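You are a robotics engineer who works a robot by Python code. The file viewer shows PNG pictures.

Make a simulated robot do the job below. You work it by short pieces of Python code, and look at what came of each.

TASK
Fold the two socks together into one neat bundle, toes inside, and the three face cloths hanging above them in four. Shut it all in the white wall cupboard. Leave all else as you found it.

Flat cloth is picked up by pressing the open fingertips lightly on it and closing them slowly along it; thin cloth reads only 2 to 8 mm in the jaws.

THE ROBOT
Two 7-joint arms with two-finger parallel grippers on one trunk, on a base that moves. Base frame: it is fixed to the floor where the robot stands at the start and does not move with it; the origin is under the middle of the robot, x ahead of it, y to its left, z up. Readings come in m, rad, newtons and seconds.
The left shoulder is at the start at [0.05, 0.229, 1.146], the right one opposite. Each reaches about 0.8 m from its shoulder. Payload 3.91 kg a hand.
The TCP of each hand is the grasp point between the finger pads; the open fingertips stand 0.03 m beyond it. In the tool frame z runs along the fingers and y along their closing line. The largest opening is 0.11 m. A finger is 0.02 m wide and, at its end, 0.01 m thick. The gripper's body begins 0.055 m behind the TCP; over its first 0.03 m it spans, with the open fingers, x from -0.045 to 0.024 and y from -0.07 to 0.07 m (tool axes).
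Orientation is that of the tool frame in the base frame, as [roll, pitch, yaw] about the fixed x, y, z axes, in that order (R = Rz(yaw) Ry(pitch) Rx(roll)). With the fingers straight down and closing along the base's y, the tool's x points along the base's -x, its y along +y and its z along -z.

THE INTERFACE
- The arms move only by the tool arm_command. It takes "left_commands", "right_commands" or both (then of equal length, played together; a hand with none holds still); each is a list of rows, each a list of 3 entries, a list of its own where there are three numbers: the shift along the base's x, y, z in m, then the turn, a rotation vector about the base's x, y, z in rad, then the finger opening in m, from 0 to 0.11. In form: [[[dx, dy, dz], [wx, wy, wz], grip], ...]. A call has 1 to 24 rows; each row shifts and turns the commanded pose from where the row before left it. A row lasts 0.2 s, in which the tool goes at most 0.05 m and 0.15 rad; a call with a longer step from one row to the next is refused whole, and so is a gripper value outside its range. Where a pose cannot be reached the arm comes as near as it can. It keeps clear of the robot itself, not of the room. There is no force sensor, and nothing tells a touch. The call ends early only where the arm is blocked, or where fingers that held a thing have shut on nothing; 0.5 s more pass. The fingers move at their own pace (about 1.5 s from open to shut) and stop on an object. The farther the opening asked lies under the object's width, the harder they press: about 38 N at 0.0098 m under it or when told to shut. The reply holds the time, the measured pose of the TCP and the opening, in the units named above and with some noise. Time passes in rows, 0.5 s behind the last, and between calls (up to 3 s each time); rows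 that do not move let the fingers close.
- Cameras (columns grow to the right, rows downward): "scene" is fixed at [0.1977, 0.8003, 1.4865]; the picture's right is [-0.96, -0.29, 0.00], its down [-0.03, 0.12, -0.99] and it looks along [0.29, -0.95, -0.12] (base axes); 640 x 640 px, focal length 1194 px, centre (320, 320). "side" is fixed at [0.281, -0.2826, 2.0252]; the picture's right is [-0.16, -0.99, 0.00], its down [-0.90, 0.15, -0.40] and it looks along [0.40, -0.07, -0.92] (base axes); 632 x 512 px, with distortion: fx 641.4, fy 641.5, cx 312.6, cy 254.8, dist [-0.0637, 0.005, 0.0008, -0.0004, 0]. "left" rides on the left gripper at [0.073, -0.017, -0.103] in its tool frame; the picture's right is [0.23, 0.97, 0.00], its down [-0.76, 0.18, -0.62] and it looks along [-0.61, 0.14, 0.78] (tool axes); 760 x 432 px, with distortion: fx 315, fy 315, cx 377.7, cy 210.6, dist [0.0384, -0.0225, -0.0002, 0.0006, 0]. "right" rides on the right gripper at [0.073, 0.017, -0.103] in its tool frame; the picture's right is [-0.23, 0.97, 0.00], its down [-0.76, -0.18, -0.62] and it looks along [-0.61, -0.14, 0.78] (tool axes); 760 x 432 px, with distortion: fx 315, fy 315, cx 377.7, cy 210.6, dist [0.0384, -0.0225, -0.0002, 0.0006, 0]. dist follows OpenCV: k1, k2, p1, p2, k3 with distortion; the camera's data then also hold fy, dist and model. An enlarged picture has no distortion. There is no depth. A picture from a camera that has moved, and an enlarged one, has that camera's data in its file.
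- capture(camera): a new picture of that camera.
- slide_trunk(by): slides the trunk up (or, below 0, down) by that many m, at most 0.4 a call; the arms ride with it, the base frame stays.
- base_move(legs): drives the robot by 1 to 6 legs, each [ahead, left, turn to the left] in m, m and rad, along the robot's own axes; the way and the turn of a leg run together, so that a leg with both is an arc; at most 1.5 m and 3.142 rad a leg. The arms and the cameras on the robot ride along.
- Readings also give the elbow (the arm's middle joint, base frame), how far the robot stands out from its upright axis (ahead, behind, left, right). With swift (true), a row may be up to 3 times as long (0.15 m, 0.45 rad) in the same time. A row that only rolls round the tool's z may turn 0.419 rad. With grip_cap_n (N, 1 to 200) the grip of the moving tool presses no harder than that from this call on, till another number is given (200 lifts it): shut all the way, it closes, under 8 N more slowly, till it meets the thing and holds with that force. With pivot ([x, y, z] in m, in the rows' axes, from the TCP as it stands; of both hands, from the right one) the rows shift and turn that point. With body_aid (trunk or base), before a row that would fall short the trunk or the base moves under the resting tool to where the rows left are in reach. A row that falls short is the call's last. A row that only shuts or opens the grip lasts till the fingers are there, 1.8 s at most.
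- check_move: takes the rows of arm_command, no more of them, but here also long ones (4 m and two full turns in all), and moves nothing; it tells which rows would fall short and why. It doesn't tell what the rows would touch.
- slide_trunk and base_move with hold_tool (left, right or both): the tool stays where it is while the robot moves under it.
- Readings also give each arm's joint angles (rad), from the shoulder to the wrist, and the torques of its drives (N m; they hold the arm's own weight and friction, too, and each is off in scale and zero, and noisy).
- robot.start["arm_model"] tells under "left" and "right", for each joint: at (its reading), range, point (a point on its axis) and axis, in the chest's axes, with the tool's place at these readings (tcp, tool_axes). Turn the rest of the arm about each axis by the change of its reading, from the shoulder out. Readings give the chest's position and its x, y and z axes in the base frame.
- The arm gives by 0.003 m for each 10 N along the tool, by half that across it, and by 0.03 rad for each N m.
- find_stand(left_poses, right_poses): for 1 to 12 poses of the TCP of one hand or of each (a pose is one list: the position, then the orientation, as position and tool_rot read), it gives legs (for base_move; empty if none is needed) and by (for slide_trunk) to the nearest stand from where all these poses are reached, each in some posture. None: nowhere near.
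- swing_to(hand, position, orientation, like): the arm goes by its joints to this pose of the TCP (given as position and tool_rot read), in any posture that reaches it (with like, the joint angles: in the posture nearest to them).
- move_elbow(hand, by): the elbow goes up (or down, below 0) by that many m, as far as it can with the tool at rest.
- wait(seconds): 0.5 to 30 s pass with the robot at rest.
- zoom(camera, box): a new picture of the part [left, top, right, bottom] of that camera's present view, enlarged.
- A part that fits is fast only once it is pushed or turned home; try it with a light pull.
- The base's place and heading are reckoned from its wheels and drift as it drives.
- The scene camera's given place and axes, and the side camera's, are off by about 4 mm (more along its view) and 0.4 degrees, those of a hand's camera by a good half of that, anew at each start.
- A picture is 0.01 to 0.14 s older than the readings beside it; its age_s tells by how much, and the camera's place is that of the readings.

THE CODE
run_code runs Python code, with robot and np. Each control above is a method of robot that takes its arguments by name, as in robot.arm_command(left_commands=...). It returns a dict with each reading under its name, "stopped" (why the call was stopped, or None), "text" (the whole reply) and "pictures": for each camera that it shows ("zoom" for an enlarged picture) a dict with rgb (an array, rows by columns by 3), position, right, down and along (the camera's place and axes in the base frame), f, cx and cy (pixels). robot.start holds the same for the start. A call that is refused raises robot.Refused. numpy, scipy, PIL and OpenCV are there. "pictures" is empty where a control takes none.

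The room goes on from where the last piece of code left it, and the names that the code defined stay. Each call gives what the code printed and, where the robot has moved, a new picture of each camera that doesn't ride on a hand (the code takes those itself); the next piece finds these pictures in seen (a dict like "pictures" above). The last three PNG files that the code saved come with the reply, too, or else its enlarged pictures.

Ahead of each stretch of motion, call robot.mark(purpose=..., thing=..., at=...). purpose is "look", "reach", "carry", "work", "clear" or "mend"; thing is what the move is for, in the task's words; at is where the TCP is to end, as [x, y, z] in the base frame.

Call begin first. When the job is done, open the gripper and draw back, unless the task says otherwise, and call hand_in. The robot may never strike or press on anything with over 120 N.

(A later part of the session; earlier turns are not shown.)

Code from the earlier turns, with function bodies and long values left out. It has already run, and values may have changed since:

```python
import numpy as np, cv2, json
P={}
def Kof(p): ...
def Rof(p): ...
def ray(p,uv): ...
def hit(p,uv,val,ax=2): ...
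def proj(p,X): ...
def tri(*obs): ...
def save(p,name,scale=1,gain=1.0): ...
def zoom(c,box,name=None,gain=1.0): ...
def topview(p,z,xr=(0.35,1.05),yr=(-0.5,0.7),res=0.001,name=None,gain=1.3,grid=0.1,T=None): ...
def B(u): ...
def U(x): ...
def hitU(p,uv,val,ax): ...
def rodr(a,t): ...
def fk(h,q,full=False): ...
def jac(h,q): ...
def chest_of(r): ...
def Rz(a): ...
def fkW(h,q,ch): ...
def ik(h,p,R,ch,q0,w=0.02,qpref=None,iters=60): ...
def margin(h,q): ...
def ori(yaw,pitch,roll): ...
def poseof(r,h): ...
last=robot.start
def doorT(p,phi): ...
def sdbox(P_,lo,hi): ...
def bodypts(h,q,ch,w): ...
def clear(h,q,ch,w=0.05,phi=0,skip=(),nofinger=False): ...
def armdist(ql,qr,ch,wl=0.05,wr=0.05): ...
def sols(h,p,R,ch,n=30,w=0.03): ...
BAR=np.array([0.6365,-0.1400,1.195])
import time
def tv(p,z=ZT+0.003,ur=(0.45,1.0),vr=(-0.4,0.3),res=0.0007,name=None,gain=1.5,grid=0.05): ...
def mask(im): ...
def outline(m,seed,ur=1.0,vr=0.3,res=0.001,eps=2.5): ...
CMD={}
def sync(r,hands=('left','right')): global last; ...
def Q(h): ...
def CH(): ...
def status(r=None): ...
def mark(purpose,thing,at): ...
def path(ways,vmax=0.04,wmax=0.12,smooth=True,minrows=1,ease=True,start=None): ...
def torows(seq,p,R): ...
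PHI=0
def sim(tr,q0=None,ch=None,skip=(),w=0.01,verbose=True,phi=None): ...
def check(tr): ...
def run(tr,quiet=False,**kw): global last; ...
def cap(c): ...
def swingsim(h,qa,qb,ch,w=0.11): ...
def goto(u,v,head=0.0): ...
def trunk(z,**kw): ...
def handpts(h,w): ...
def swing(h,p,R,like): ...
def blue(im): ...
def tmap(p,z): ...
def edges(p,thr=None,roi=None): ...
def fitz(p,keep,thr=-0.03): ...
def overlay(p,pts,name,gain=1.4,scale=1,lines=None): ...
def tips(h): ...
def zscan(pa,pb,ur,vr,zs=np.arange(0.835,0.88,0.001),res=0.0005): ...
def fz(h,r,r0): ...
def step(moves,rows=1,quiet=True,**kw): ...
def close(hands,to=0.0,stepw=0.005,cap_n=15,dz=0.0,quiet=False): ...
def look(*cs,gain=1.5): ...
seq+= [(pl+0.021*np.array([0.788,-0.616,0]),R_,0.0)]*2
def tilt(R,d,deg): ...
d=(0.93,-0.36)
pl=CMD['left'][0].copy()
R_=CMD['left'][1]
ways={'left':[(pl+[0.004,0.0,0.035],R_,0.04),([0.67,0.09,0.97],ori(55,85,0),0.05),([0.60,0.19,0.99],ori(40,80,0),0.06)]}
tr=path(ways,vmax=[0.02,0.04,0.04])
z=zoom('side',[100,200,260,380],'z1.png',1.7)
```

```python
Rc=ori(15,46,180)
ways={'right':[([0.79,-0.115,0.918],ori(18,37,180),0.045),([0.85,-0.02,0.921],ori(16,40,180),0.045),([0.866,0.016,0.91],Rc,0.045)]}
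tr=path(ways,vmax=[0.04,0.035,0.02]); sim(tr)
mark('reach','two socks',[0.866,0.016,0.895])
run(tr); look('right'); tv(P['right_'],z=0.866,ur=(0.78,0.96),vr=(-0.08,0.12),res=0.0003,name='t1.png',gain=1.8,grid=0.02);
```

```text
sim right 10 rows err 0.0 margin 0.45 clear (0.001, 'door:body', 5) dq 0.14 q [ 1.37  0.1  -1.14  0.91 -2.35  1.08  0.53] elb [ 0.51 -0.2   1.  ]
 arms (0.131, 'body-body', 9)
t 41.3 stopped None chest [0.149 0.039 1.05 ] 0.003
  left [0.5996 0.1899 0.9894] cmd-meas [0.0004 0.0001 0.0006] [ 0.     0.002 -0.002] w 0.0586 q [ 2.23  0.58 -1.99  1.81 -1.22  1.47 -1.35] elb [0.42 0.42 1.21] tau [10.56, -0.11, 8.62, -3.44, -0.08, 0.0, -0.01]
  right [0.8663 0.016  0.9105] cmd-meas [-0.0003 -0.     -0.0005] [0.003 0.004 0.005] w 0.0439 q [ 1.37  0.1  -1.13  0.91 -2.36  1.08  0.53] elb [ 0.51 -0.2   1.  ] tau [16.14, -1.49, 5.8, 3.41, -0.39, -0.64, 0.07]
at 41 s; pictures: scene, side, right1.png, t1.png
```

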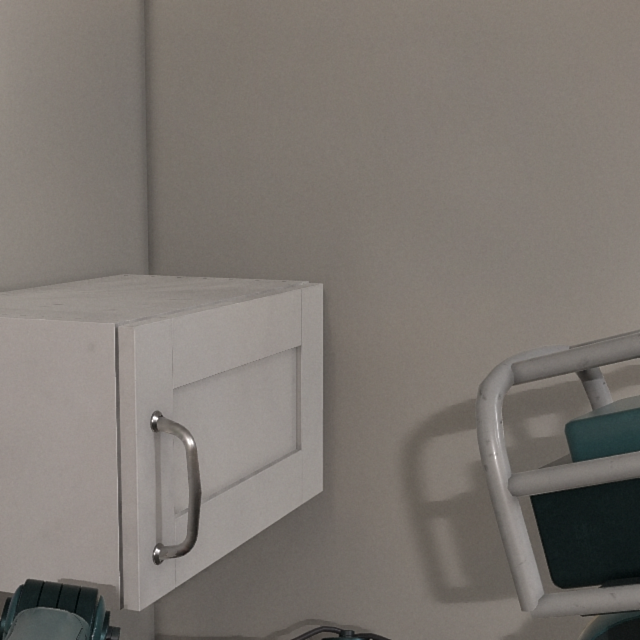

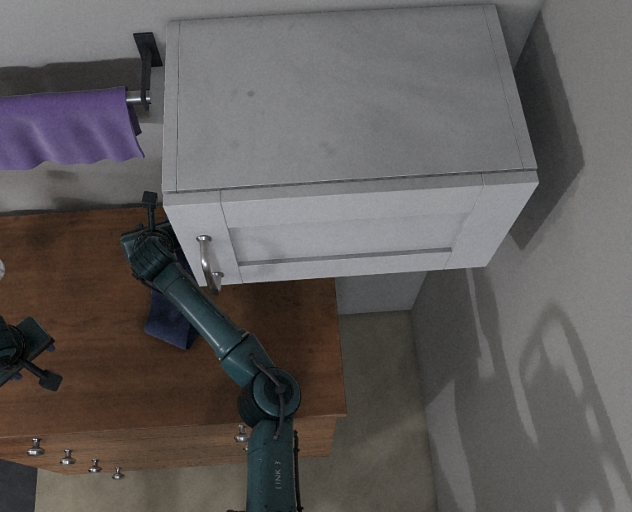

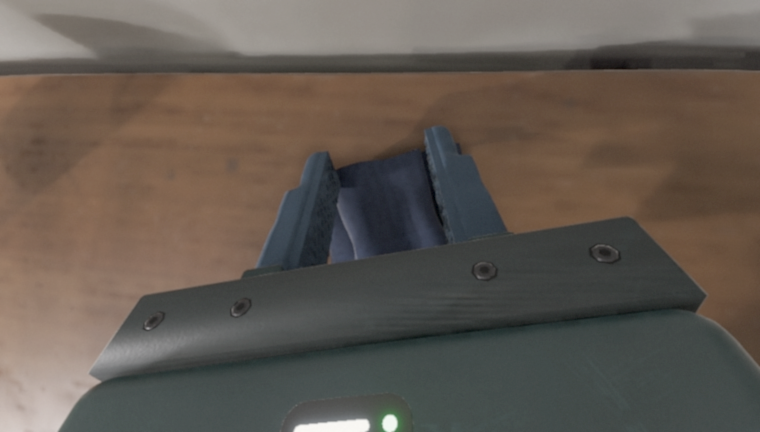

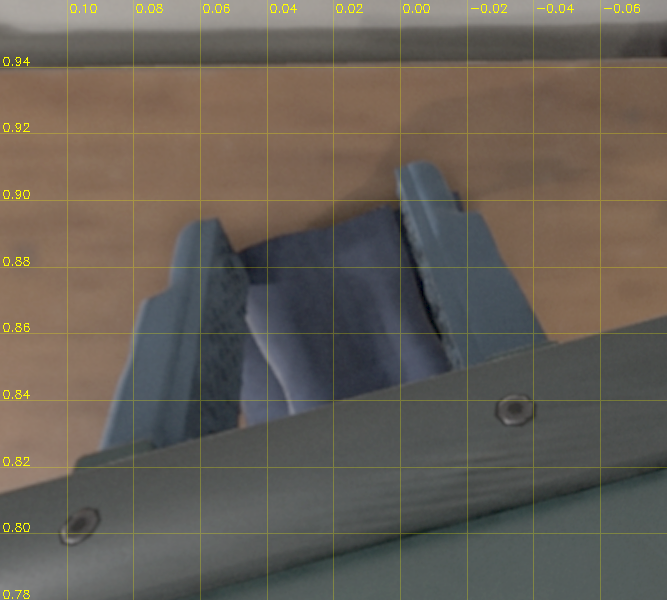

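```python
mark('work','two socks',[0.865,0.018,0.893])
run(path({'right':[([0.865,0.018,0.899],Rc,0.04),([0.865,0.018,0.891],Rc,0.04)]},vmax=0.006))
e=poseof(last,'right')[0][2]-CMD['right'][0][2]; print('press',e)
if e<0.0022: step({'right':([0,0,e-0.003],None)},quiet=False)
close(['right']); look('right')
```

```text
t 42.6 stopped None chest [0.149 0.039 1.05 ] 0.003
  left [0.5991 0.19   0.9897] cmd-meas [ 0.0009 -0.      0.0003] [ 0.     0.002 -0.002] w 0.0586 q [ 2.23  0.58 -1.99  1.81 -1.22  1.47 -1.35] elb [0.42 0.42 1.21] tau [10.62, -0.51, 8.52, -2.95, -0.09, -0.02, -0.02]
  right [0.8656 0.0187 0.8953] cmd-meas [-0.0006 -0.0007 -0.0043] [-0.003  0.007 -0.   ] w 0.0406 q [ 1.35  0.09 -1.14  0.91 -2.37  1.05  0.54] elb [ 0.5  -0.2   0.99] tau [12.85, -1.1, 4.0, 1.83, -0.05, 0.18, -0.11]
press 0.0042999999999998595
t 46.2 stopped None chest [0.148 0.039 1.05 ] 0.003
  left [0.599  0.19   0.9897] cmd-meas [ 0.001  -0.      0.0003] [ 0.     0.002 -0.002] w 0.0586 q [ 2.23  0.58 -1.99  1.81 -1.22  1.47 -1.35] elb [0.42 0.42 1.21] tau [10.58, -0.61, 8.45, -3.05, -0.06, 0.06, -0.04]
  right [0.8653 0.0193 0.8955] cmd-meas [-0.0003 -0.0013 -0.0045] [-0.005  0.008  0.   ] w 0.0074 q [ 1.35  0.09 -1.14  0.91 -2.37  1.05  0.54] elb [ 0.5  -0.2   0.99] tau [13.01, -0.5, 3.8, 1.69, -0.2, 0.13, -0.04]
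at 46 s; pictures: scene, side, right1.png
```

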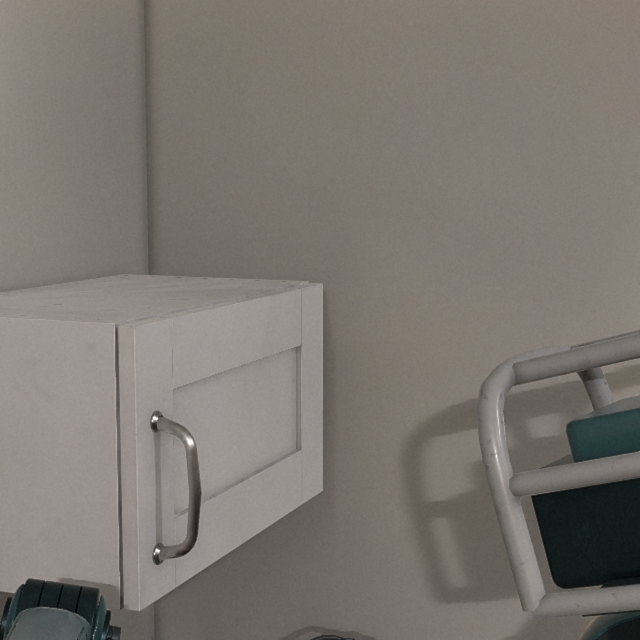

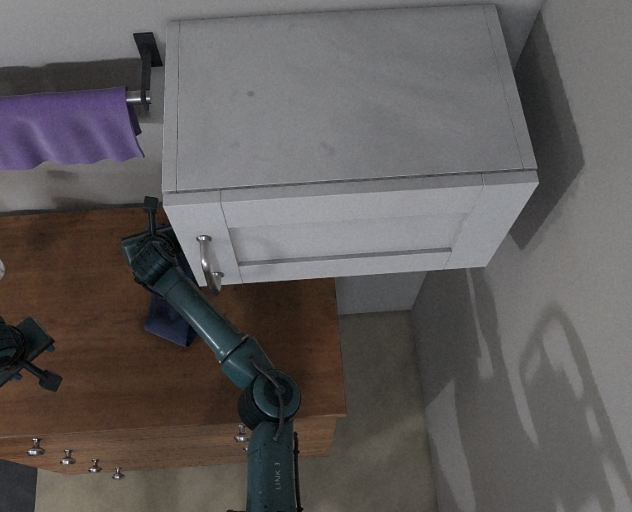

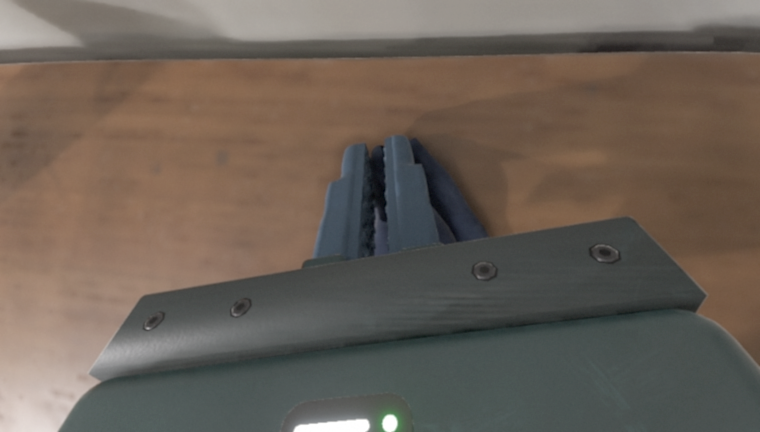

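```python
def sim(tr,q0=None,ch=None,skip=(),w=0.005,verbose=True,phi=None,need=None):
    ch=ch or CH(); qs={h:(Q(h) if q0 is None or h not in q0 else np.array(q0[h])) for h in('left','right')}; res={h:[] for h in tr}; ad=[]
    N=len(next(iter(tr.values())))
    for i in range(N):
        ph=PHI if phi is None else np.broadcast_to(phi,N)[i]
        for h in tr:
            p,R,g=tr[h][i]; qp=qs[h]; qs[h],e,er=ik(h,p,R,ch,qs[h],w=w,iters=20)
            res[h].append((e+0.1*er,margin(h,qs[h]),clear(h,qs[h],ch,g,ph,skip,nofinger=True)+(i,),np.abs(qs[h]-qp).max()))
        ad.append(armdist(qs['left'],qs['right'],ch)+(i,))
    global SIMR
    SIMR=dict(err=max(r[0] for h in tr for r in res[h]),clear=min(r[2][0] for h in tr for r in res[h]),arms=min(ad)[0],margin=min(r[1] for h in tr for r in res[h]),dq=max(r[3] for h in tr for r in res[h]))
    if verbose:
        for h in tr: print(' sim',h,N,'rows err',round(max(r[0] for r in res[h]),4),'margin',round(min(r[1] for r in res[h]),2),'clear',min(r[2] for r in res[h]),'dq',round(max(r[3] for r in res[h]),2),'q',qs[h].round(2),'elb',fkW(h,qs[h],ch)[2][3].round(2))
        print(' arms',min(ad))
    if need is not None: assert SIMR['err']<0.002 and SIMR['clear']>=need and SIMR['arms']>=0.015,'plan not clear'
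    return qs
def tipE(E,R):
    """TCP that puts the lowest fingertip edge (middle) at E"""
    x=R[:,0] if R[2,0]<0 else -R[:,0]
    return np.array(E)-0.03*R[:,2]-0.01*x*(1 if abs(R[2,0])>0.05 else 0)
W=[([0.845,0.015,0.912],ori(13,40,180)),([0.785,0.005,0.94],ori(9,33,180)),([0.742,0.0,0.925],ori(5,30,180)),([0.718,0.0,0.903],ori(3,30,180))]
tr=path({'right':[(tipE(E,R),R,0) for E,R in W]},vmax=0.02); sim(tr,need=0.012)
mark('work','two socks',tr['right'][-1][0])
run(tr); look('right','left'); z=zoom('side',[100,200,260,380],'z1.png',1.7)
```

```text
sim right 12 rows err 0.0 margin 0.01 clear (0.018, 'door:fore', 2) dq 0.11 q [ 1.21  0.41 -1.27  1.93 -2.85  1.54  1.26] elb [ 0.47 -0.3   0.95]
 arms (0.068, 'cam-body', 9)
t 49.1 stopped None chest [0.149 0.039 1.05 ] 0.003
  left [0.5996 0.1901 0.9891] cmd-meas [ 0.0004 -0.0001  0.0009] [-0.     0.001 -0.002] w 0.0586 q [ 2.23  0.58 -1.99  1.81 -1.22  1.47 -1.35] elb [0.42 0.42 1.21] tau [11.06, -0.5, 9.07, -3.8, 0.04, 0.15, -0.06]
  right [ 0.6976 -0.001   0.927 ] cmd-meas [-0.0006 -0.0001 -0.0003] [-0.003  0.002 -0.   ] w 0.0074 q [ 1.26  0.43 -1.33  1.93 -2.82  1.52  1.31] elb [ 0.48 -0.3   0.97] tau [12.35, -1.01, 8.35, 1.93, -0.64, -0.14, 0.02]
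at 50 s; pictures: scene, side, right1.png, left1.png, z1.png
```

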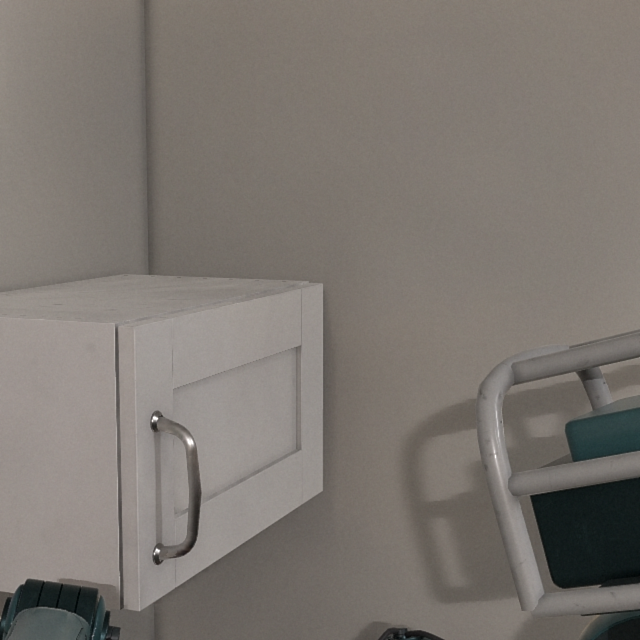

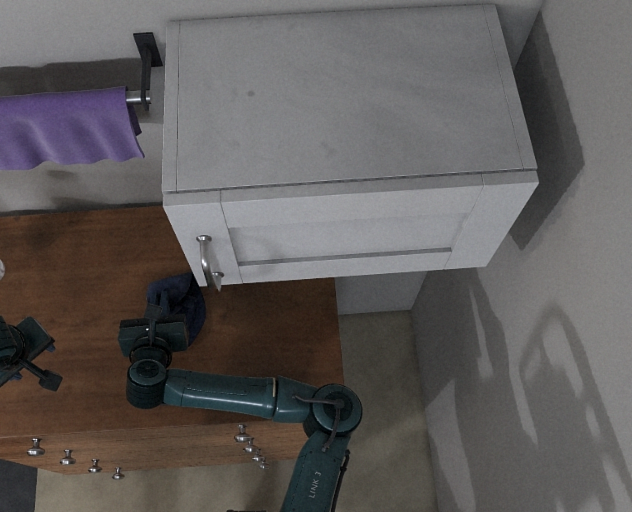

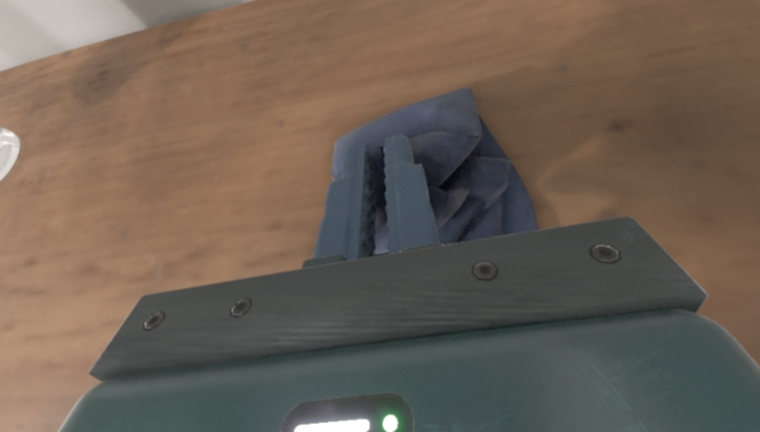

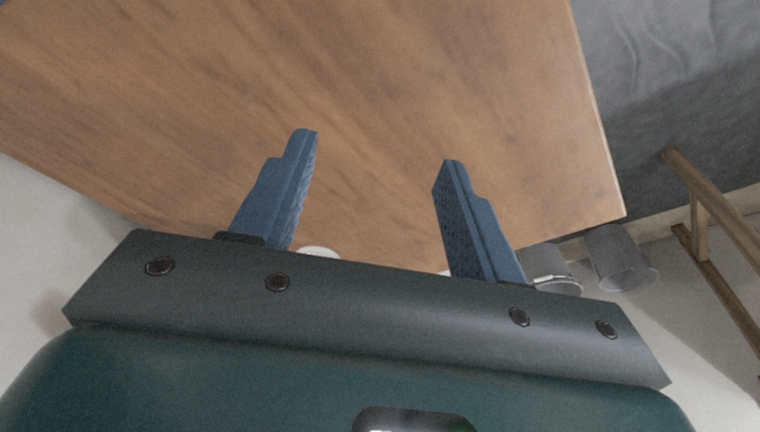

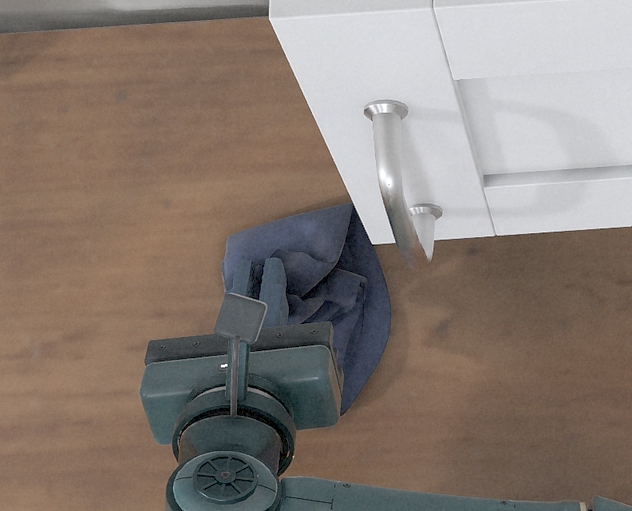

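```python
W=[([0.698,-0.012,0.908],ori(5,31,180)),([0.68,-0.021,0.899],ori(6,32,180))]
tr=path({'right':[(tipE(E,R),R,0) for E,R in W]},vmax=0.012); sim(tr,need=0.012)
mark('work','two socks',tr['right'][-1][0])
run(tr); look('right'); z=zoom('side',[100,240,240,380],'z1.png',1.7)
```

```text
sim right 5 rows err 0.0 margin 0.06 clear (0.065, 'dresser:upper', 0) dq 0.05 q [ 1.25  0.54 -1.32  2.11 -2.76  1.54  1.31] elb [ 0.46 -0.33  0.97]
 arms (0.072, 'cam-body', 0)
t 51.4 stopped None chest [0.149 0.039 1.05 ] 0.003
  left [0.5996 0.19   0.9894] cmd-meas [0.0004 0.     0.0006] [ 0.     0.002 -0.002] w 0.0586 q [ 2.23  0.58 -1.99  1.81 -1.22  1.47 -1.35] elb [0.42 0.42 1.21] tau [10.69, -0.79, 8.39, -3.16, -0.06, 0.05, 0.0]
  right [ 0.6609 -0.0228  0.9239] cmd-meas [-0.001  -0.0003 -0.0005] [ 0.001 -0.    -0.001] w 0.0074 q [ 1.23  0.54 -1.31  2.1  -2.77  1.54  1.3 ] elb [ 0.46 -0.33  0.96] tau [11.13, -0.92, 7.71, 2.55, -0.72, -0.11, 0.06]
at 52 s; pictures: scene, side, right1.png, z1.png
```

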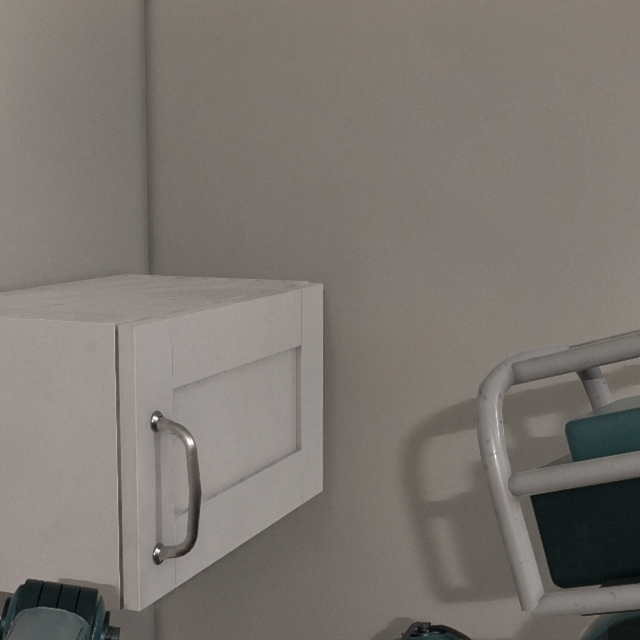

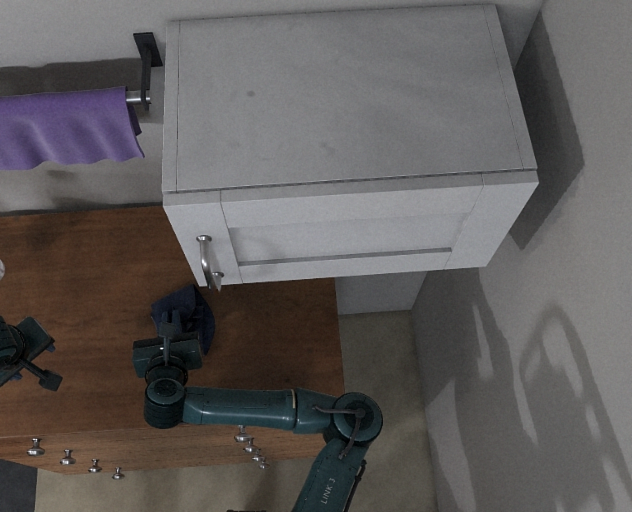

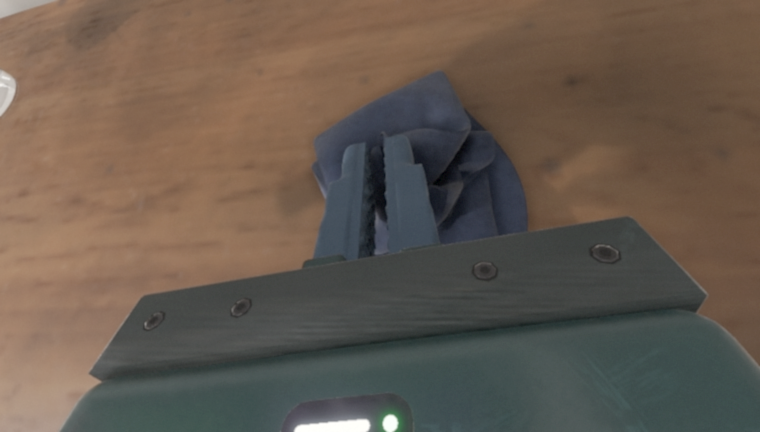

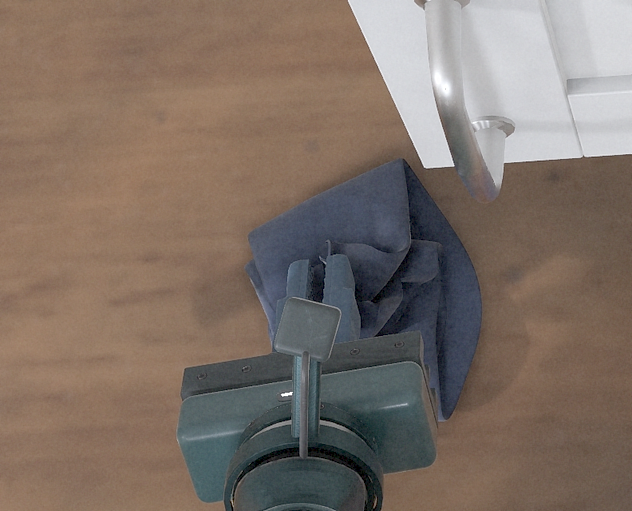

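```python
mark('clear','two socks',[0.60,-0.09,0.97])
pr=CMD['right'][0].copy(); R_=CMD['right'][1]
seq=[(pr+[0,-0.002,-0.006],R_,0.0),(pr+[0,-0.005,-0.01],R_,0.02),(pr+[-0.002,-0.008,-0.012],R_,0.035),(pr+[-0.004,-0.011,-0.012],R_,0.05),(pr+[-0.006,-0.013,-0.011],R_,0.06)]
run({'right':seq},quiet=True)
tr=path({'right':[(pr+[-0.03,-0.016,0.01],R_,0.065),([0.585,-0.07,0.965],ori(14,36,180),0.07)]},vmax=[0.02,0.03]); sim(tr,need=0.012); run(tr)
look('right'); z=zoom('side',[110,250,240,380],'z1.png',1.8); tv(z,z=0.865,ur=(0.58,0.82),vr=(-0.15,0.10),res=0.0003,name='t1.png',gain=1.9,grid=0.02);
```

```text
sim right 5 rows err 0.0 margin 0.08 clear (0.065, 'dresser:upper', 0) dq 0.13 q [ 1.29  0.78 -1.16  2.42 -2.46  1.57  1.22] elb [ 0.43 -0.4   0.99]
 arms (0.106, 'cam-body', 2)
t 55.0 stopped None chest [0.149 0.039 1.05 ] 0.003
  left [0.5996 0.1901 0.9893] cmd-meas [ 0.0004 -0.0001  0.0007] [ 0.     0.002 -0.002] w 0.0586 q [ 2.23  0.58 -1.99  1.81 -1.22  1.47 -1.35] elb [0.42 0.42 1.21] tau [10.9, -0.67, 8.55, -3.08, -0.07, 0.03, -0.01]
  right [ 0.5855 -0.0695  0.9654] cmd-meas [-0.0005 -0.0005 -0.0004] [ 0.003 -0.002  0.   ] w 0.07 q [ 1.28  0.78 -1.16  2.42 -2.46  1.58  1.22] elb [ 0.43 -0.39  0.99] tau [9.93, -0.32, 7.03, 0.6, -0.72, -0.2, 0.06]
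at 55 s; pictures: scene, side, right1.png, z1.png, t1.png
```

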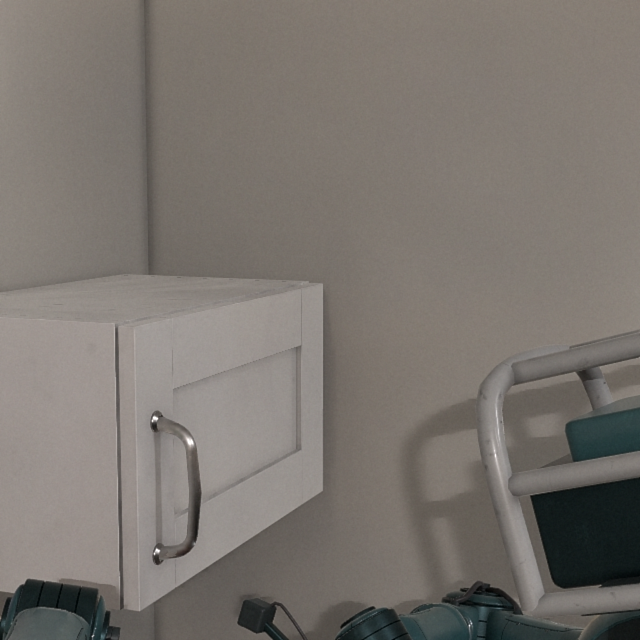

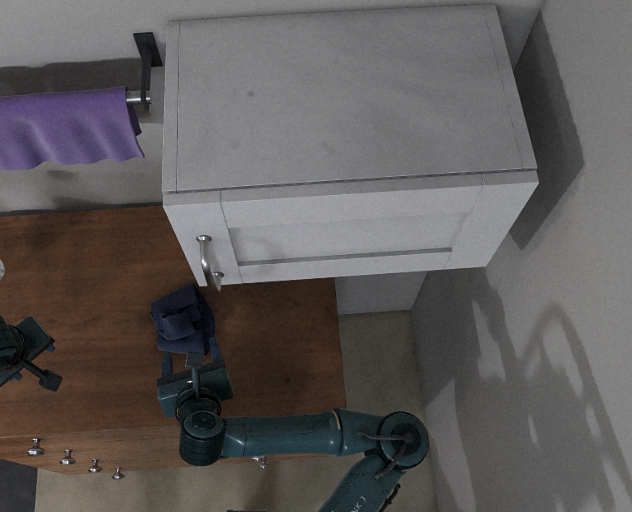

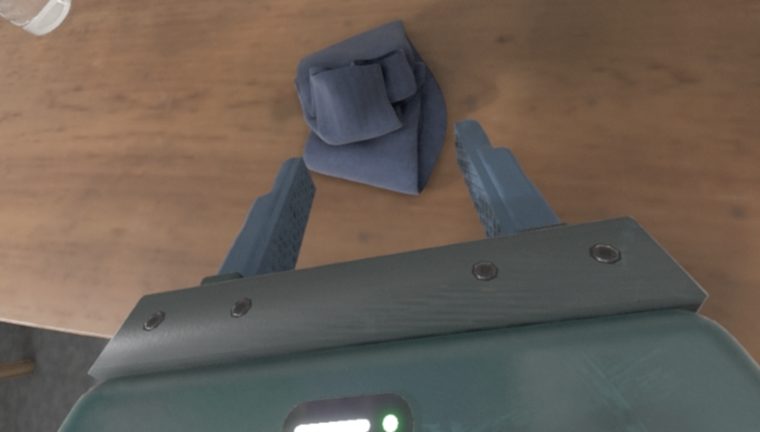

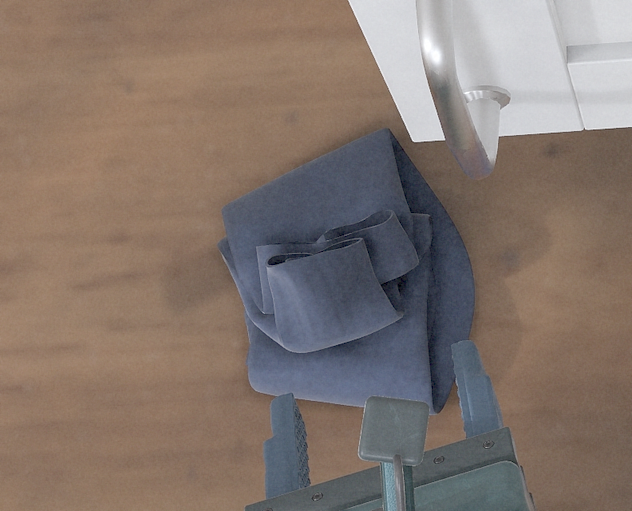

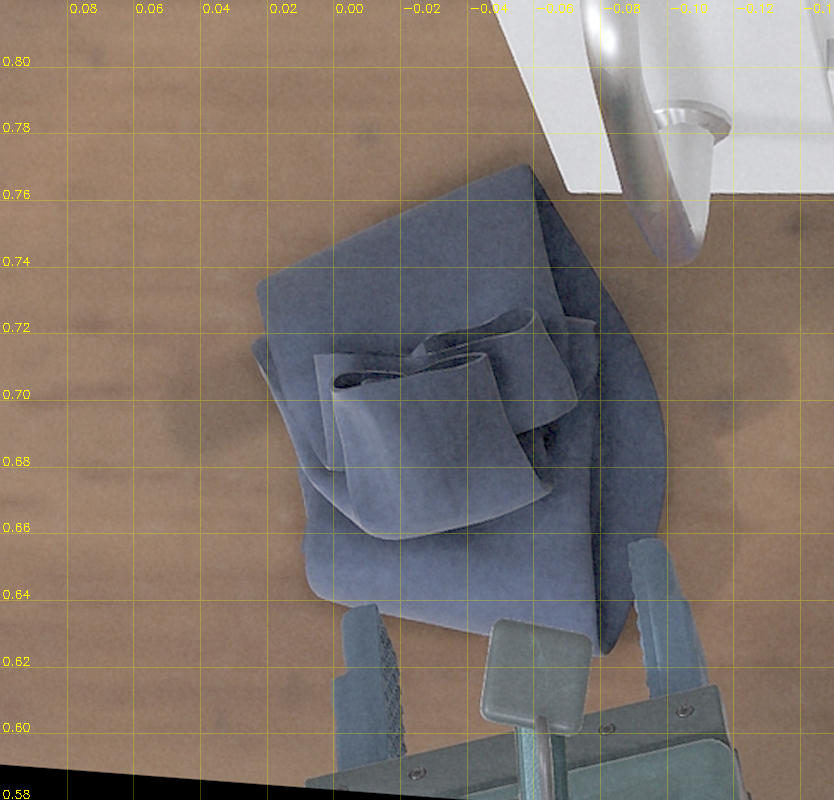

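```python
zr=zoom('right',[270,0,490,210],'z2.png',1.8); print(zr['rgb'].shape)
overlay(z,tips('right'),'z1.png',gain=1.8,scale=1.6)
overlay(zoom('right',[280,10,460,200]),[],'z2.png',gain=1.8,scale=1.6); zr=zoom('right',[280,10,460,200])
```

```text
(434, 760, 3)
at 55 s; pictures: z1.png, z2.png
```

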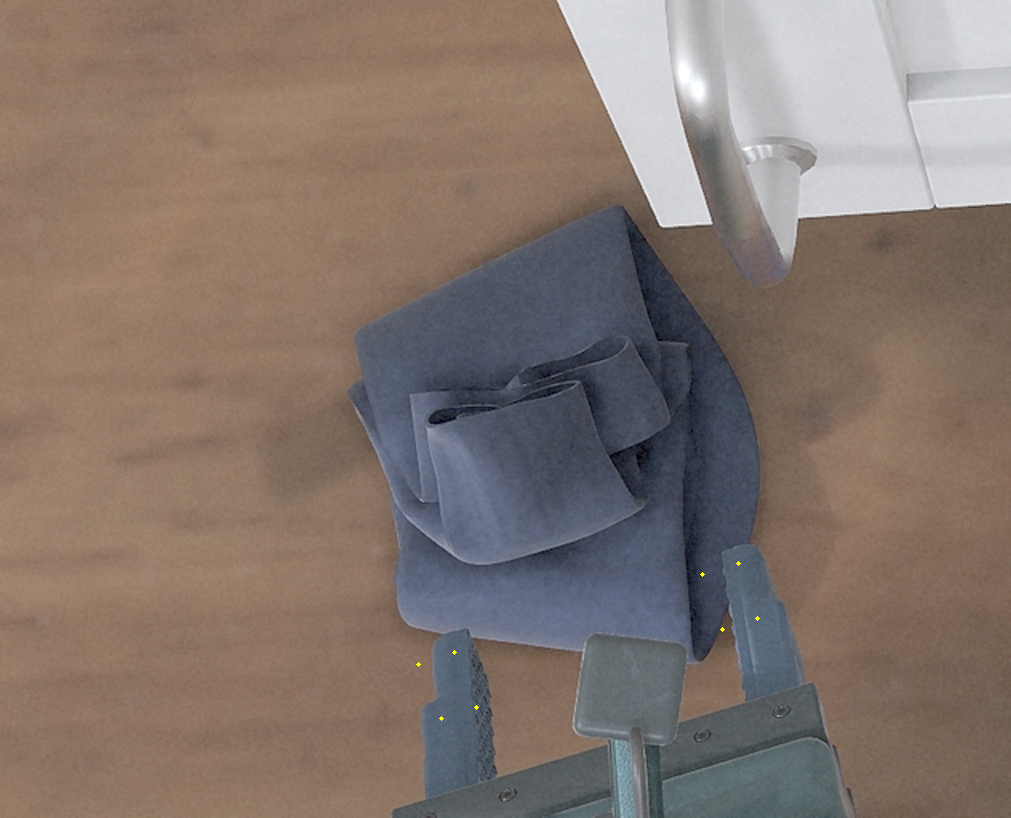

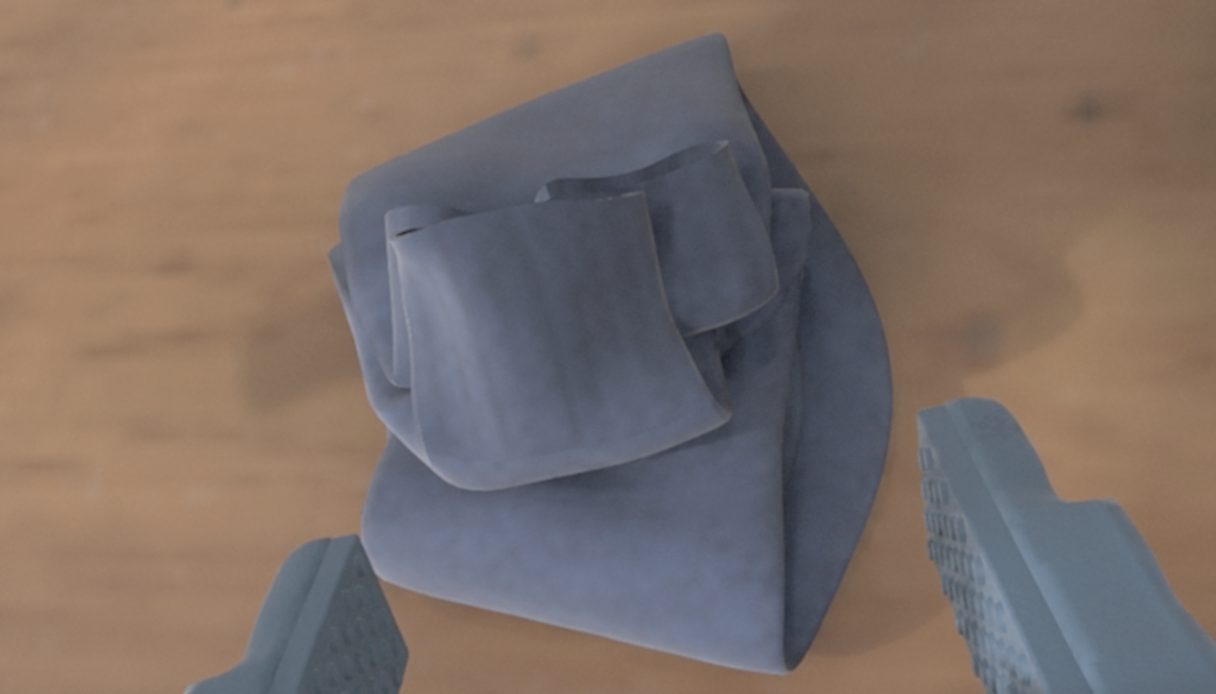

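```python
def zlen(pa,a1,a2,pb,b1,b2,s=1.6):
    f=lambda p,x,z:hitU(p,((x[0]+0.5)/s-0.5,(x[1]+0.5)/s-0.5),z,2)
    zs=np.arange(0.84,0.95,0.0005); d=[np.linalg.norm(f(pa,a1,z)-f(pa,a2,z))-np.linalg.norm(f(pb,b1,z)-f(pb,b2,z)) for z in zs]
    z=zs[np.argmin(np.abs(d))]; return round(z,4),f(pb,b1,z)[:2],f(pb,b2,z)[:2],(f(pa,a1,z)-f(pb,b1,z))[:2],(f(pa,a2,z)-f(pb,b2,z))[:2]
print('knots',zlen(z,(466,187),(884,241),zr,(527,46),(1086,106)))
print('far fold',zlen(z,(357,333),(620,206),zr,(349,182),(722,34)))
print('hem top',zlen(z,(428,424),(579,381),zr,(390,238),(645,193)))
print('hem2',zlen(z,(412,394),(627,337),zr,(386,213),(727,143)))
print('toe U',zlen(z,(349,390),(688,345),zr,(329,253),(808,190)))
print('uturn',zlen(z,(480,563),(644,506),zr,(478,489),(730,418)))
print('foot fold',zlen(z,(404,620),(697,661),zr,(378,575),(790,671)))
```

```text
knots (np.float64(0.8595), array([ 0.7772, -0.0013]), array([ 0.7517, -0.1317]), array([ 0.0054, -0.0077]), array([ 0.0029, -0.0073]))
far fold (np.float64(0.882), array([0.7211, 0.0258]), array([ 0.7544, -0.0542]), array([ 0.0072, -0.0075]), array([ 0.0091, -0.0067]))
hem top (np.float64(0.924), array([ 0.6741, -0.009 ]), array([ 0.6812, -0.0528]), array([ 0.0093, -0.0039]), array([ 0.0119, -0.0034]))
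hem2 (np.float64(0.911), array([ 0.6895, -0.0003]), array([ 0.7015, -0.0632]), array([ 0.0079, -0.0049]), array([ 0.0088, -0.0047]))
toe U (np.float64(0.8855), array([0.7005, 0.0252]), array([ 0.7118, -0.0757]), array([ 0.0086, -0.0058]), array([ 0.0038, -0.0063]))
uturn (np.float64(0.8885), array([ 0.6448, -0.0174]), array([ 0.6601, -0.065 ]), array([ 0.0068, -0.0036]), array([ 0.0052, -0.0041]))
foot fold (np.float64(0.872), array([0.6329, 0.0082]), array([ 0.6162, -0.0785]), array([ 0.0079, -0.0037]), array([ 0.0056, -0.0033]))
at 55 s; pictures: none, as the robot has not moved
```

```python
def doorpose(phi,psi,pitch,roll=180,back=0.008):
    R=ori(psi,pitch,roll); return doorT(BAR,phi)-R[:,2]*back,R
qr=Q('right'); out=[]; t0=time.time()
for bu in (0.05,0.15):
 for bv in (0.12,0.2,0.28):
  for bz in (1.05,1.15,1.26):
   ch=(np.array([bu,bv,bz]),0.0)
   for pitch in (10,25):
    for psi0,psi1 in ((-5,0),(-20,-15),(-30,-10),(-10,15)):
        q=qr.copy(); p0,R0=doorpose(0,psi0,pitch)
        q,e,er=ik('right',p0,R0,ch,q,w=0.02,iters=40)
        if e>1e-3: continue
        q0=q.copy(); res=[]
        for phi in np.arange(0,83,4):
            qp=q; q,e,er=ik('right',*doorpose(phi,psi0+(psi1-psi0)*phi/80,pitch),ch,q,w=0.005,iters=16)
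            res.append((e+0.1*er,margin('right',q),clear('right',q,ch,0.012,phi,skip=('handle',),nofinger=True),np.abs(q-qp).max()))
            if res[-1][0]>0.002: break
        else: out.append((round(min(r[1] for r in res),2),min(r[2] for r in res),round(max(r[3] for r in res),2),(bu,bv,bz,pitch,psi0,psi1),q0.round(2),q.round(2)))
print(time.time()-t0,len(out))
for o in sorted(out,key=lambda o:-o[0])[:25]: print(o)
```

```text
5.283283233642578 56
(0.45, (0.012, 'door:body'), np.float64(0.59), (0.05, 0.28, 1.05, 25, -20, -15), array([ 1.66,  1.  , -0.92,  1.61, -2.35,  1.49,  0.69]), array([ 1.03,  1.74,  0.14,  0.69, -1.66,  1.55, -0.75]))
(0.34, (0.023, 'door:body'), np.float64(0.19), (0.05, 0.2, 1.05, 25, -5, 0), array([ 1.66,  0.96, -0.91,  1.69, -2.2 ,  1.42,  0.64]), array([ 1.57,  1.83, -0.49,  0.98, -1.35,  1.67, -0.69]))
(0.34, (0.016, 'door:body'), np.float64(0.82), (0.05, 0.28, 1.05, 25, -30, -10), array([ 1.71,  0.93, -0.99,  1.59, -2.49,  1.61,  0.83]), array([ 0.68,  1.82,  0.28,  0.49, -1.39,  1.55, -0.9 ]))
(0.32, (0.012, 'door:body'), np.float64(0.36), (0.15, 0.28, 1.05, 25, -20, -15), array([ 1.62,  1.22, -0.79,  1.95, -2.2 ,  1.64,  0.78]), array([ 1.15,  1.94, -0.12,  0.58, -1.42,  1.63, -0.89]))
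(0.31, (0.023, 'door:body'), np.float64(0.42), (0.05, 0.28, 1.15, 25, -5, 0), array([ 1.37,  1.24, -0.91,  1.76, -2.16,  1.08,  0.6 ]), array([ 1.31,  1.77, -0.56,  0.49, -1.14,  1.57, -1.15]))
(0.29, (0.022, 'door:body'), np.float64(0.22), (0.05, 0.28, 1.05, 10, -20, -15), array([ 1.52,  1.1 , -0.9 ,  1.78, -2.57,  1.27,  0.84]), array([ 1.66,  1.88, -0.74,  0.9 , -1.23,  1.23, -0.77]))
(0.27, (0.012, 'door:body'), np.float64(0.15), (0.05, 0.2, 1.05, 25, -20, -15), array([ 1.72,  0.86, -1.  ,  1.68, -2.41,  1.62,  0.86]), array([ 1.79,  1.92, -0.73,  1.27, -1.51,  1.5 , -0.4 ]))
(0.25, (0.001, 'rwall:body'), np.float64(0.18), (0.05, 0.12, 1.05, 25, -10, 15), array([ 1.73,  0.76, -1.01,  1.73, -2.35,  1.6 ,  0.88]), array([ 1.76,  1.89, -0.69,  1.2 , -1.12,  1.76, -0.65]))
(0.25, (-0.003, 'rwall:body'), np.float64(0.36), (0.05, 0.2, 1.05, 10, -10, 15), array([ 1.54,  1.02, -0.92,  1.86, -2.51,  1.27,  0.86]), array([ 1.57,  1.76, -0.45,  0.71, -1.09,  1.75, -0.96]))
(0.25, (0.016, 'door:body'), np.float64(0.25), (0.05, 0.28, 1.15, 25, -30, -10), array([ 1.47,  1.06, -1.01,  1.78, -2.56,  1.5 ,  1.01]), array([ 1.65,  1.92, -0.99,  0.86, -1.14,  1.32, -0.9 ]))
(0.24, (0.023, 'door:body'), np.float64(0.14), (0.05, 0.12, 1.05, 25, -5, 0), array([ 1.71,  0.8 , -0.98,  1.74, -2.29,  1.53,  0.81]), array([ 1.83,  2.  , -0.78,  1.44, -1.24,  1.57, -0.42]))
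(0.24, (0.026, 'rwall:body'), np.float64(0.18), (0.05, 0.2, 1.05, 10, -5, 0), array([ 1.52,  1.06, -0.89,  1.86, -2.42,  1.18,  0.79]), array([ 1.79,  1.98, -0.87,  1.12, -1.02,  1.37, -0.76]))
(0.24, (0.012, 'door:body'), np.float64(0.21), (0.05, 0.28, 1.15, 25, -20, -15), array([ 1.41,  1.14, -0.95,  1.8 , -2.43,  1.33,  0.88]), array([ 1.64,  1.99, -1.05,  0.99, -1.14,  1.2 , -0.79]))
(0.2, (0.016, 'door:body'), np.float64(0.69), (0.15, 0.28, 1.05, 25, -30, -10), array([ 1.67,  1.14, -0.87,  1.95, -2.35,  1.8 ,  0.89]), array([ 0.71,  1.97,  0.14,  0.23, -1.25,  1.7 , -1.11]))
(0.19, (0.001, 'rwall:body'), np.float64(0.25), (0.05, 0.2, 1.15, 25, -10, 15), array([ 1.44,  1.06, -0.98,  1.89, -2.38,  1.33,  0.88]), array([ 1.66,  1.93, -1.  ,  0.88, -0.93,  1.65, -1.09]))
(0.18, (0.023, 'door:body'), np.float64(0.21), (0.15, 0.2, 1.05, 25, -5, 0), array([ 1.64,  1.16, -0.78,  2.02, -2.06,  1.57,  0.76]), array([ 1.53,  1.98, -0.39,  0.9 , -1.3 ,  1.83, -0.79]))
(0.17, (0.023, 'door:body'), np.float64(0.17), (0.05, 0.2, 1.15, 25, -5, 0), array([ 1.42,  1.1 , -0.95,  1.88, -2.31,  1.24,  0.8 ]), array([ 1.73,  2.1 , -1.12,  1.22, -0.99,  1.34, -0.84]))
(0.16, (0.016, 'door:body'), np.float64(0.18), (0.05, 0.2, 1.05, 25, -30, -10), array([ 1.76,  0.79, -1.08,  1.64, -2.51,  1.74,  0.98]), array([ 1.81,  1.87, -0.69,  1.19, -1.5 ,  1.58, -0.5 ]))
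(0.16, (0.022, 'door:body'), np.float64(0.24), (0.15, 0.28, 1.05, 10, -20, -15), array([ 1.49,  1.36, -0.81,  2.12, -2.41,  1.38,  0.92]), array([ 1.61,  1.99, -0.58,  0.79, -1.21,  1.43, -0.88]))
(0.15, (0.022, 'door:body'), np.float64(0.15), (0.05, 0.2, 1.05, 10, -20, -15), array([ 1.6 ,  0.94, -1.  ,  1.85, -2.66,  1.46,  0.97]), array([ 1.88,  2.09, -0.97,  1.41, -1.27,  1.13, -0.47]))
(0.15, (0.026, 'door:body'), np.float64(0.29), (0.05, 0.28, 1.05, 10, -30, -10), array([ 1.58,  1.02, -0.99,  1.76, -2.72,  1.45,  0.95]), array([ 1.61,  1.79, -0.54,  0.75, -1.3 ,  1.38, -0.87]))
(0.14, (0.001, 'rwall:body'), np.float64(0.75), (0.05, 0.2, 1.05, 25, -10, 15), array([ 1.67,  0.93, -0.93,  1.7 , -2.28,  1.49,  0.72]), array([ 0.73,  1.81,  0.22,  0.53, -1.16,  1.87, -1.04]))
(0.13, (0.012, 'door:body'), np.float64(0.16), (0.15, 0.2, 1.05, 25, -20, -15), array([ 1.73,  1.04, -0.91,  2.03, -2.26,  1.81,  0.96]), array([ 1.84,  2.  , -0.57,  1.21, -1.53,  1.72, -0.52]))
(0.13, (0.026, 'door:body'), np.float64(0.32), (0.15, 0.28, 1.05, 10, -30, -10), array([ 1.56,  1.25, -0.88,  2.11, -2.57,  1.61,  1.  ]), array([ 1.44,  1.93, -0.37,  0.6 , -1.2 ,  1.55, -0.99]))
(0.11, (0.023, 'door:body'), np.float64(0.15), (0.15, 0.12, 1.05, 25, -5, 0), array([ 1.73,  0.95, -0.89,  2.07, -2.15,  1.72,  0.95]), array([ 1.94,  2.05, -0.62,  1.38, -1.29,  1.86, -0.47]))
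at 55 s; pictures: none, as the robot has not moved
```

```python
def doorways(pitch,psi0,psi1,phi1=82,stepd=4,g=0.0,roll=180):
    ph=np.r_[np.arange(0,phi1,stepd)[1:],phi1]
    return [doorpose(f,psi0+(psi1-psi0)*f/phi1,pitch,roll)+(g,) for f in ph],ph
ql_park=ik('left',[0.55,0.33,1.0],ori(10,80,0),(np.array([0.15,0.2,1.05]),0.),Q('left'))[0]
for bu,bv,bz,pitch,psi0,psi1 in [(0.15,0.2,1.05,22,-8,-3),(0.15,0.2,0.98,20,-8,-3),(0.10,0.2,1.05,22,-8,-3),(0.15,0.16,1.0,20,-5,0),(0.15,0.24,1.0,20,-10,-8)]:
    ch=(np.array([bu,bv,bz]),0.0); print('---',bu,bv,bz,pitch,psi0,psi1)
    st=(CMD['right'][0]+ch[0]-CH()[0],CMD['right'][1],0.07)
    p0,R0=doorpose(0,psi0,pitch)
    tr=path({'right':[(p0-R0[:,2]*0.08,R0,0.05),(p0,R0,0.05)]},start={'right':st})
    qs=sim(tr,q0={'left':ql_park},ch=ch,skip=('handle',))
    seq,ph=doorways(pitch,psi0,psi1)
    qs=sim({'right':seq},q0=qs,ch=ch,skip=('handle',),phi=ph)
    p1,R1,_=seq[-1]
    tr=path({'right':[(p1-R1[:,2]*0.06,R1,0.03),([0.19,-0.47,1.17],ori(-35,25,180),0.03),([0.27,-0.37,1.13],ori(-40,30,180),0.05),([0.48,-0.2,1.02],ori(-10,38,180),0.08),([0.64,-0.04,0.96],ori(5,42,180),0.08)]},start={'right':(p1,R1,0.03)})
    qs=sim(tr,q0=qs,ch=ch,skip=(),phi=82)
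```

```text
--- 0.15 0.2 1.05 22 -8 -3
 sim right 17 rows err 0.0 margin 0.06 clear (0.084, 'door:body', 16) dq 0.15 q [ 1.64  1.17 -0.82  2.07 -2.14  1.57  0.82] elb [ 0.33 -0.31  1.07]
 arms (0.12, 'body-body', 0)
 sim right 21 rows err 0.0 margin 0.19 clear (0.014, 'rwall:body', 20) dq 0.19 q [ 1.57  1.97 -0.42  0.88 -1.31  1.77 -0.8 ] elb [ 0.09 -0.32  1.07]
 arms (0.328, 'upper-upper', 0)
 sim right 24 rows err 0.012 margin 0.0 clear (0.014, 'rwall:body', 0) dq 0.24 q [ 1.69  1.17 -1.57  2.24 -2.19  1.19  1.11] elb [ 0.34 -0.31  1.07]
 arms (0.238, 'body-body', 23)
--- 0.15 0.2 0.98 20 -8 -3
 sim right 20 rows err 0.0 margin 0.07 clear (0.057, 'dresser:upper', 0) dq 0.14 q [ 1.84  1.04 -0.84  1.9  -2.12  1.65  0.73] elb [ 0.36 -0.29  1.04]
 arms (0.118, 'body-body', 0)
 sim right 21 rows err 0.0 margin 0.02 clear (0.014, 'rwall:body', 20) dq 0.26 q [ 0.94  1.97  0.26  0.58 -1.36  1.83 -0.84] elb [ 0.11 -0.31  1.07]
 arms (0.328, 'upper-upper', 0)
 sim right 24 rows err 0.3372 margin 0.0 clear (-0.021, 'door:body', 12) dq 1.51 q [-1.15  2.57 -2.57  0.03  2.86  1.78 -0.7 ] elb [ 0.43 -0.21  1.1 ]
 arms (0.328, 'upper-upper', 0)
--- 0.1 0.2 1.05 22 -8 -3
 sim right 17 rows err 0.0 margin 0.08 clear (0.084, 'door:body', 16) dq 0.14 q [ 1.64  1.07 -0.88  1.91 -2.22  1.49  0.77] elb [ 0.31 -0.29  1.07]
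 arms (0.12, 'body-body', 0)
 sim right 21 rows err 0.0 margin 0.26 clear (0.014, 'rwall:body', 20) dq 0.18 q [ 1.61  1.91 -0.5   0.95 -1.32  1.67 -0.74] elb [ 0.05 -0.32  1.06]
 arms (0.328, 'upper-upper', 0)
 sim right 24 rows err 0.0 margin 0.04 clear (0.014, 'rwall:body', 0) dq 0.23 q [ 1.62  1.06 -1.51  2.05 -2.19  1.15  1.02] elb [ 0.32 -0.29  1.06]
 arms (0.248, 'body-body', 23)
--- 0.15 0.16 1.0 20 -5 0
 sim right 18 rows err 0.0 margin 0.07 clear (0.073, 'dresser:upper', 0) dq 0.15 q [ 1.8   1.01 -0.85  1.98 -2.13  1.65  0.81] elb [ 0.37 -0.32  1.05]
 arms (0.117, 'body-body', 0)
 sim right 21 rows err 0.0 margin 0.09 clear (0.011, 'rwall:body', 20) dq 0.18 q [ 1.48  1.89 -0.09  0.95 -1.42  1.9  -0.65] elb [ 0.11 -0.36  1.03]
 arms (0.307, 'body-body', 0)
 sim right 25 rows err 0.0093 margin 0.0 clear (0.011, 'rwall:body', 0) dq 0.21 q [ 1.61  1.   -1.3   2.2  -2.12  1.42  1.1 ] elb [ 0.38 -0.32  1.01]
 arms (0.195, 'body-body', 24)
--- 0.15 0.24 1.0 20 -10 -8
 sim right 20 rows err 0.0 margin 0.06 clear (0.074, 'dresser:upper', 0) dq 0.14 q [ 1.75  1.16 -0.8   1.92 -2.12  1.58  0.69] elb [ 0.33 -0.27  1.04]
 arms (0.119, 'body-body', 0)
 sim right 21 rows err 0.0 margin 0.21 clear (0.019, 'door:body', 20) dq 0.34 q [ 0.77  2.    0.21  0.35 -1.25  1.73 -0.99] elb [ 0.12 -0.27  1.11]
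 arms (0.328, 'upper-upper', 0)
 sim right 23 rows err 0.0141 margin 0.09 clear (0.024, 'rwall:body', 0) dq 0.37 q [ 1.75  1.26 -1.45  2.18 -2.    1.22  0.91] elb [ 0.31 -0.28  1.02]
 arms (0.274, 'body-body', 22)
at 55 s; pictures: none, as the robot has not moved
```

```python
def tipC(E,R): return np.array(E)-0.03*R[:,2]
Ra=ori(17,80,0); Rb=ori(17,92,0)
ways={'left':[(tipC([0.67,0.09,0.955],Ra),ori(28,80,0),0.04),(tipC([0.722,-0.005,0.94],Ra),Ra,0.028),(tipC([0.728,-0.022,0.897],Ra),Ra,0.028)],
      'right':[([0.565,-0.20,1.04],ori(8,30,180),0.06),([0.555,-0.28,1.16],ori(-2,25,180),0.05),([0.555,-0.29,1.21],ori(-8,22,180),0.05)]}
tr=path(ways,vmax=[0.045,0.04,0.02]); sim(tr,need=0.012)
mark('reach','two socks',tr['left'][-1][0]); run(tr); look('left')
```

```text
sim left 11 rows err 0.0 margin 0.2 clear (0.026, 'door:body', 10) dq 0.17 q [ 1.85 -0.2  -1.92  0.76 -1.26  1.44 -1.94] elb [0.49 0.19 1.12]
 sim right 11 rows err 0.0059 margin 0.0 clear (0.072, 'handle:cam', 0) dq 0.17 q [ 1.71  1.24 -0.71  2.23 -1.98  1.73  0.89] elb [ 0.31 -0.48  1.08]
 arms (0.125, 'cam-body', 0)
Traceback (most recent call last):
  File "code37", line 6, in <module>
    tr=path(ways,vmax=[0.045,0.04,0.02]); sim(tr,need=0.012)
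                                          ~~~^^^^^^^^^^^^^^^
  File "code30", line 16, in sim
    if need is not None: assert SIMR['err']<0.002 and SIMR['clear']>=need and SIMR['arms']>=0.015,'plan not clear'
                                ^^^^^^^^^^^^^^^^^^^^^^^^^^^^^^^^^^^^^^^^^^^^^^^^^^^^^^^^^^^^^^^^^
AssertionError: plan not clear
at 55 s; pictures: none, as the robot has not moved
```

```python
ways['right']=[([0.60,-0.19,1.01],ori(10,36,180),0.06),([0.585,-0.275,1.14],ori(0,28,180),0.05),([0.565,-0.29,1.21],ori(-8,22,180),0.05)]
tr=path(ways,vmax=[0.045,0.04,0.02]); sim(tr,need=0.012)
mark('reach','two socks',tr['left'][-1][0]); run(tr); look('left')
```

```text
sim left 12 rows err 0.0 margin 0.2 clear (0.026, 'cleft:body', 10) dq 0.16 q [ 1.84 -0.2  -1.91  0.76 -1.26  1.44 -1.94] elb [0.49 0.19 1.12]
 sim right 12 rows err 0.0 margin 0.08 clear (0.056, 'handle:cam', 1) dq 0.16 q [ 1.72  1.23 -0.74  2.21 -2.    1.7   0.89] elb [ 0.31 -0.48  1.08]
 arms (0.125, 'cam-body', 0)
t 58.0 stopped None chest [0.149 0.039 1.05 ] 0.003
  left [ 0.7227 -0.0234  0.9255] cmd-meas [ 0.0003 -0.0001  0.001 ] [ 0.002 -0.005 -0.005] w 0.0286 q [ 1.84 -0.2  -1.91  0.76 -1.26  1.44 -1.93] elb [0.49 0.19 1.12] tau [14.45, 1.59, 6.27, -2.97, -0.01, -0.01, -0.01]
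  right [ 0.5659 -0.2897  1.2107] cmd-meas [-0.0009 -0.0003 -0.0007] [-0.    -0.004  0.005] w 0.049 q [ 1.72  1.22 -0.74  2.21 -2.    1.72  0.89] elb [ 0.32 -0.48  1.08] tau [6.68, -1.16, 5.65, -2.43, -0.55, -0.59, -0.06]
at 58 s; pictures: scene, side, left1.png
```

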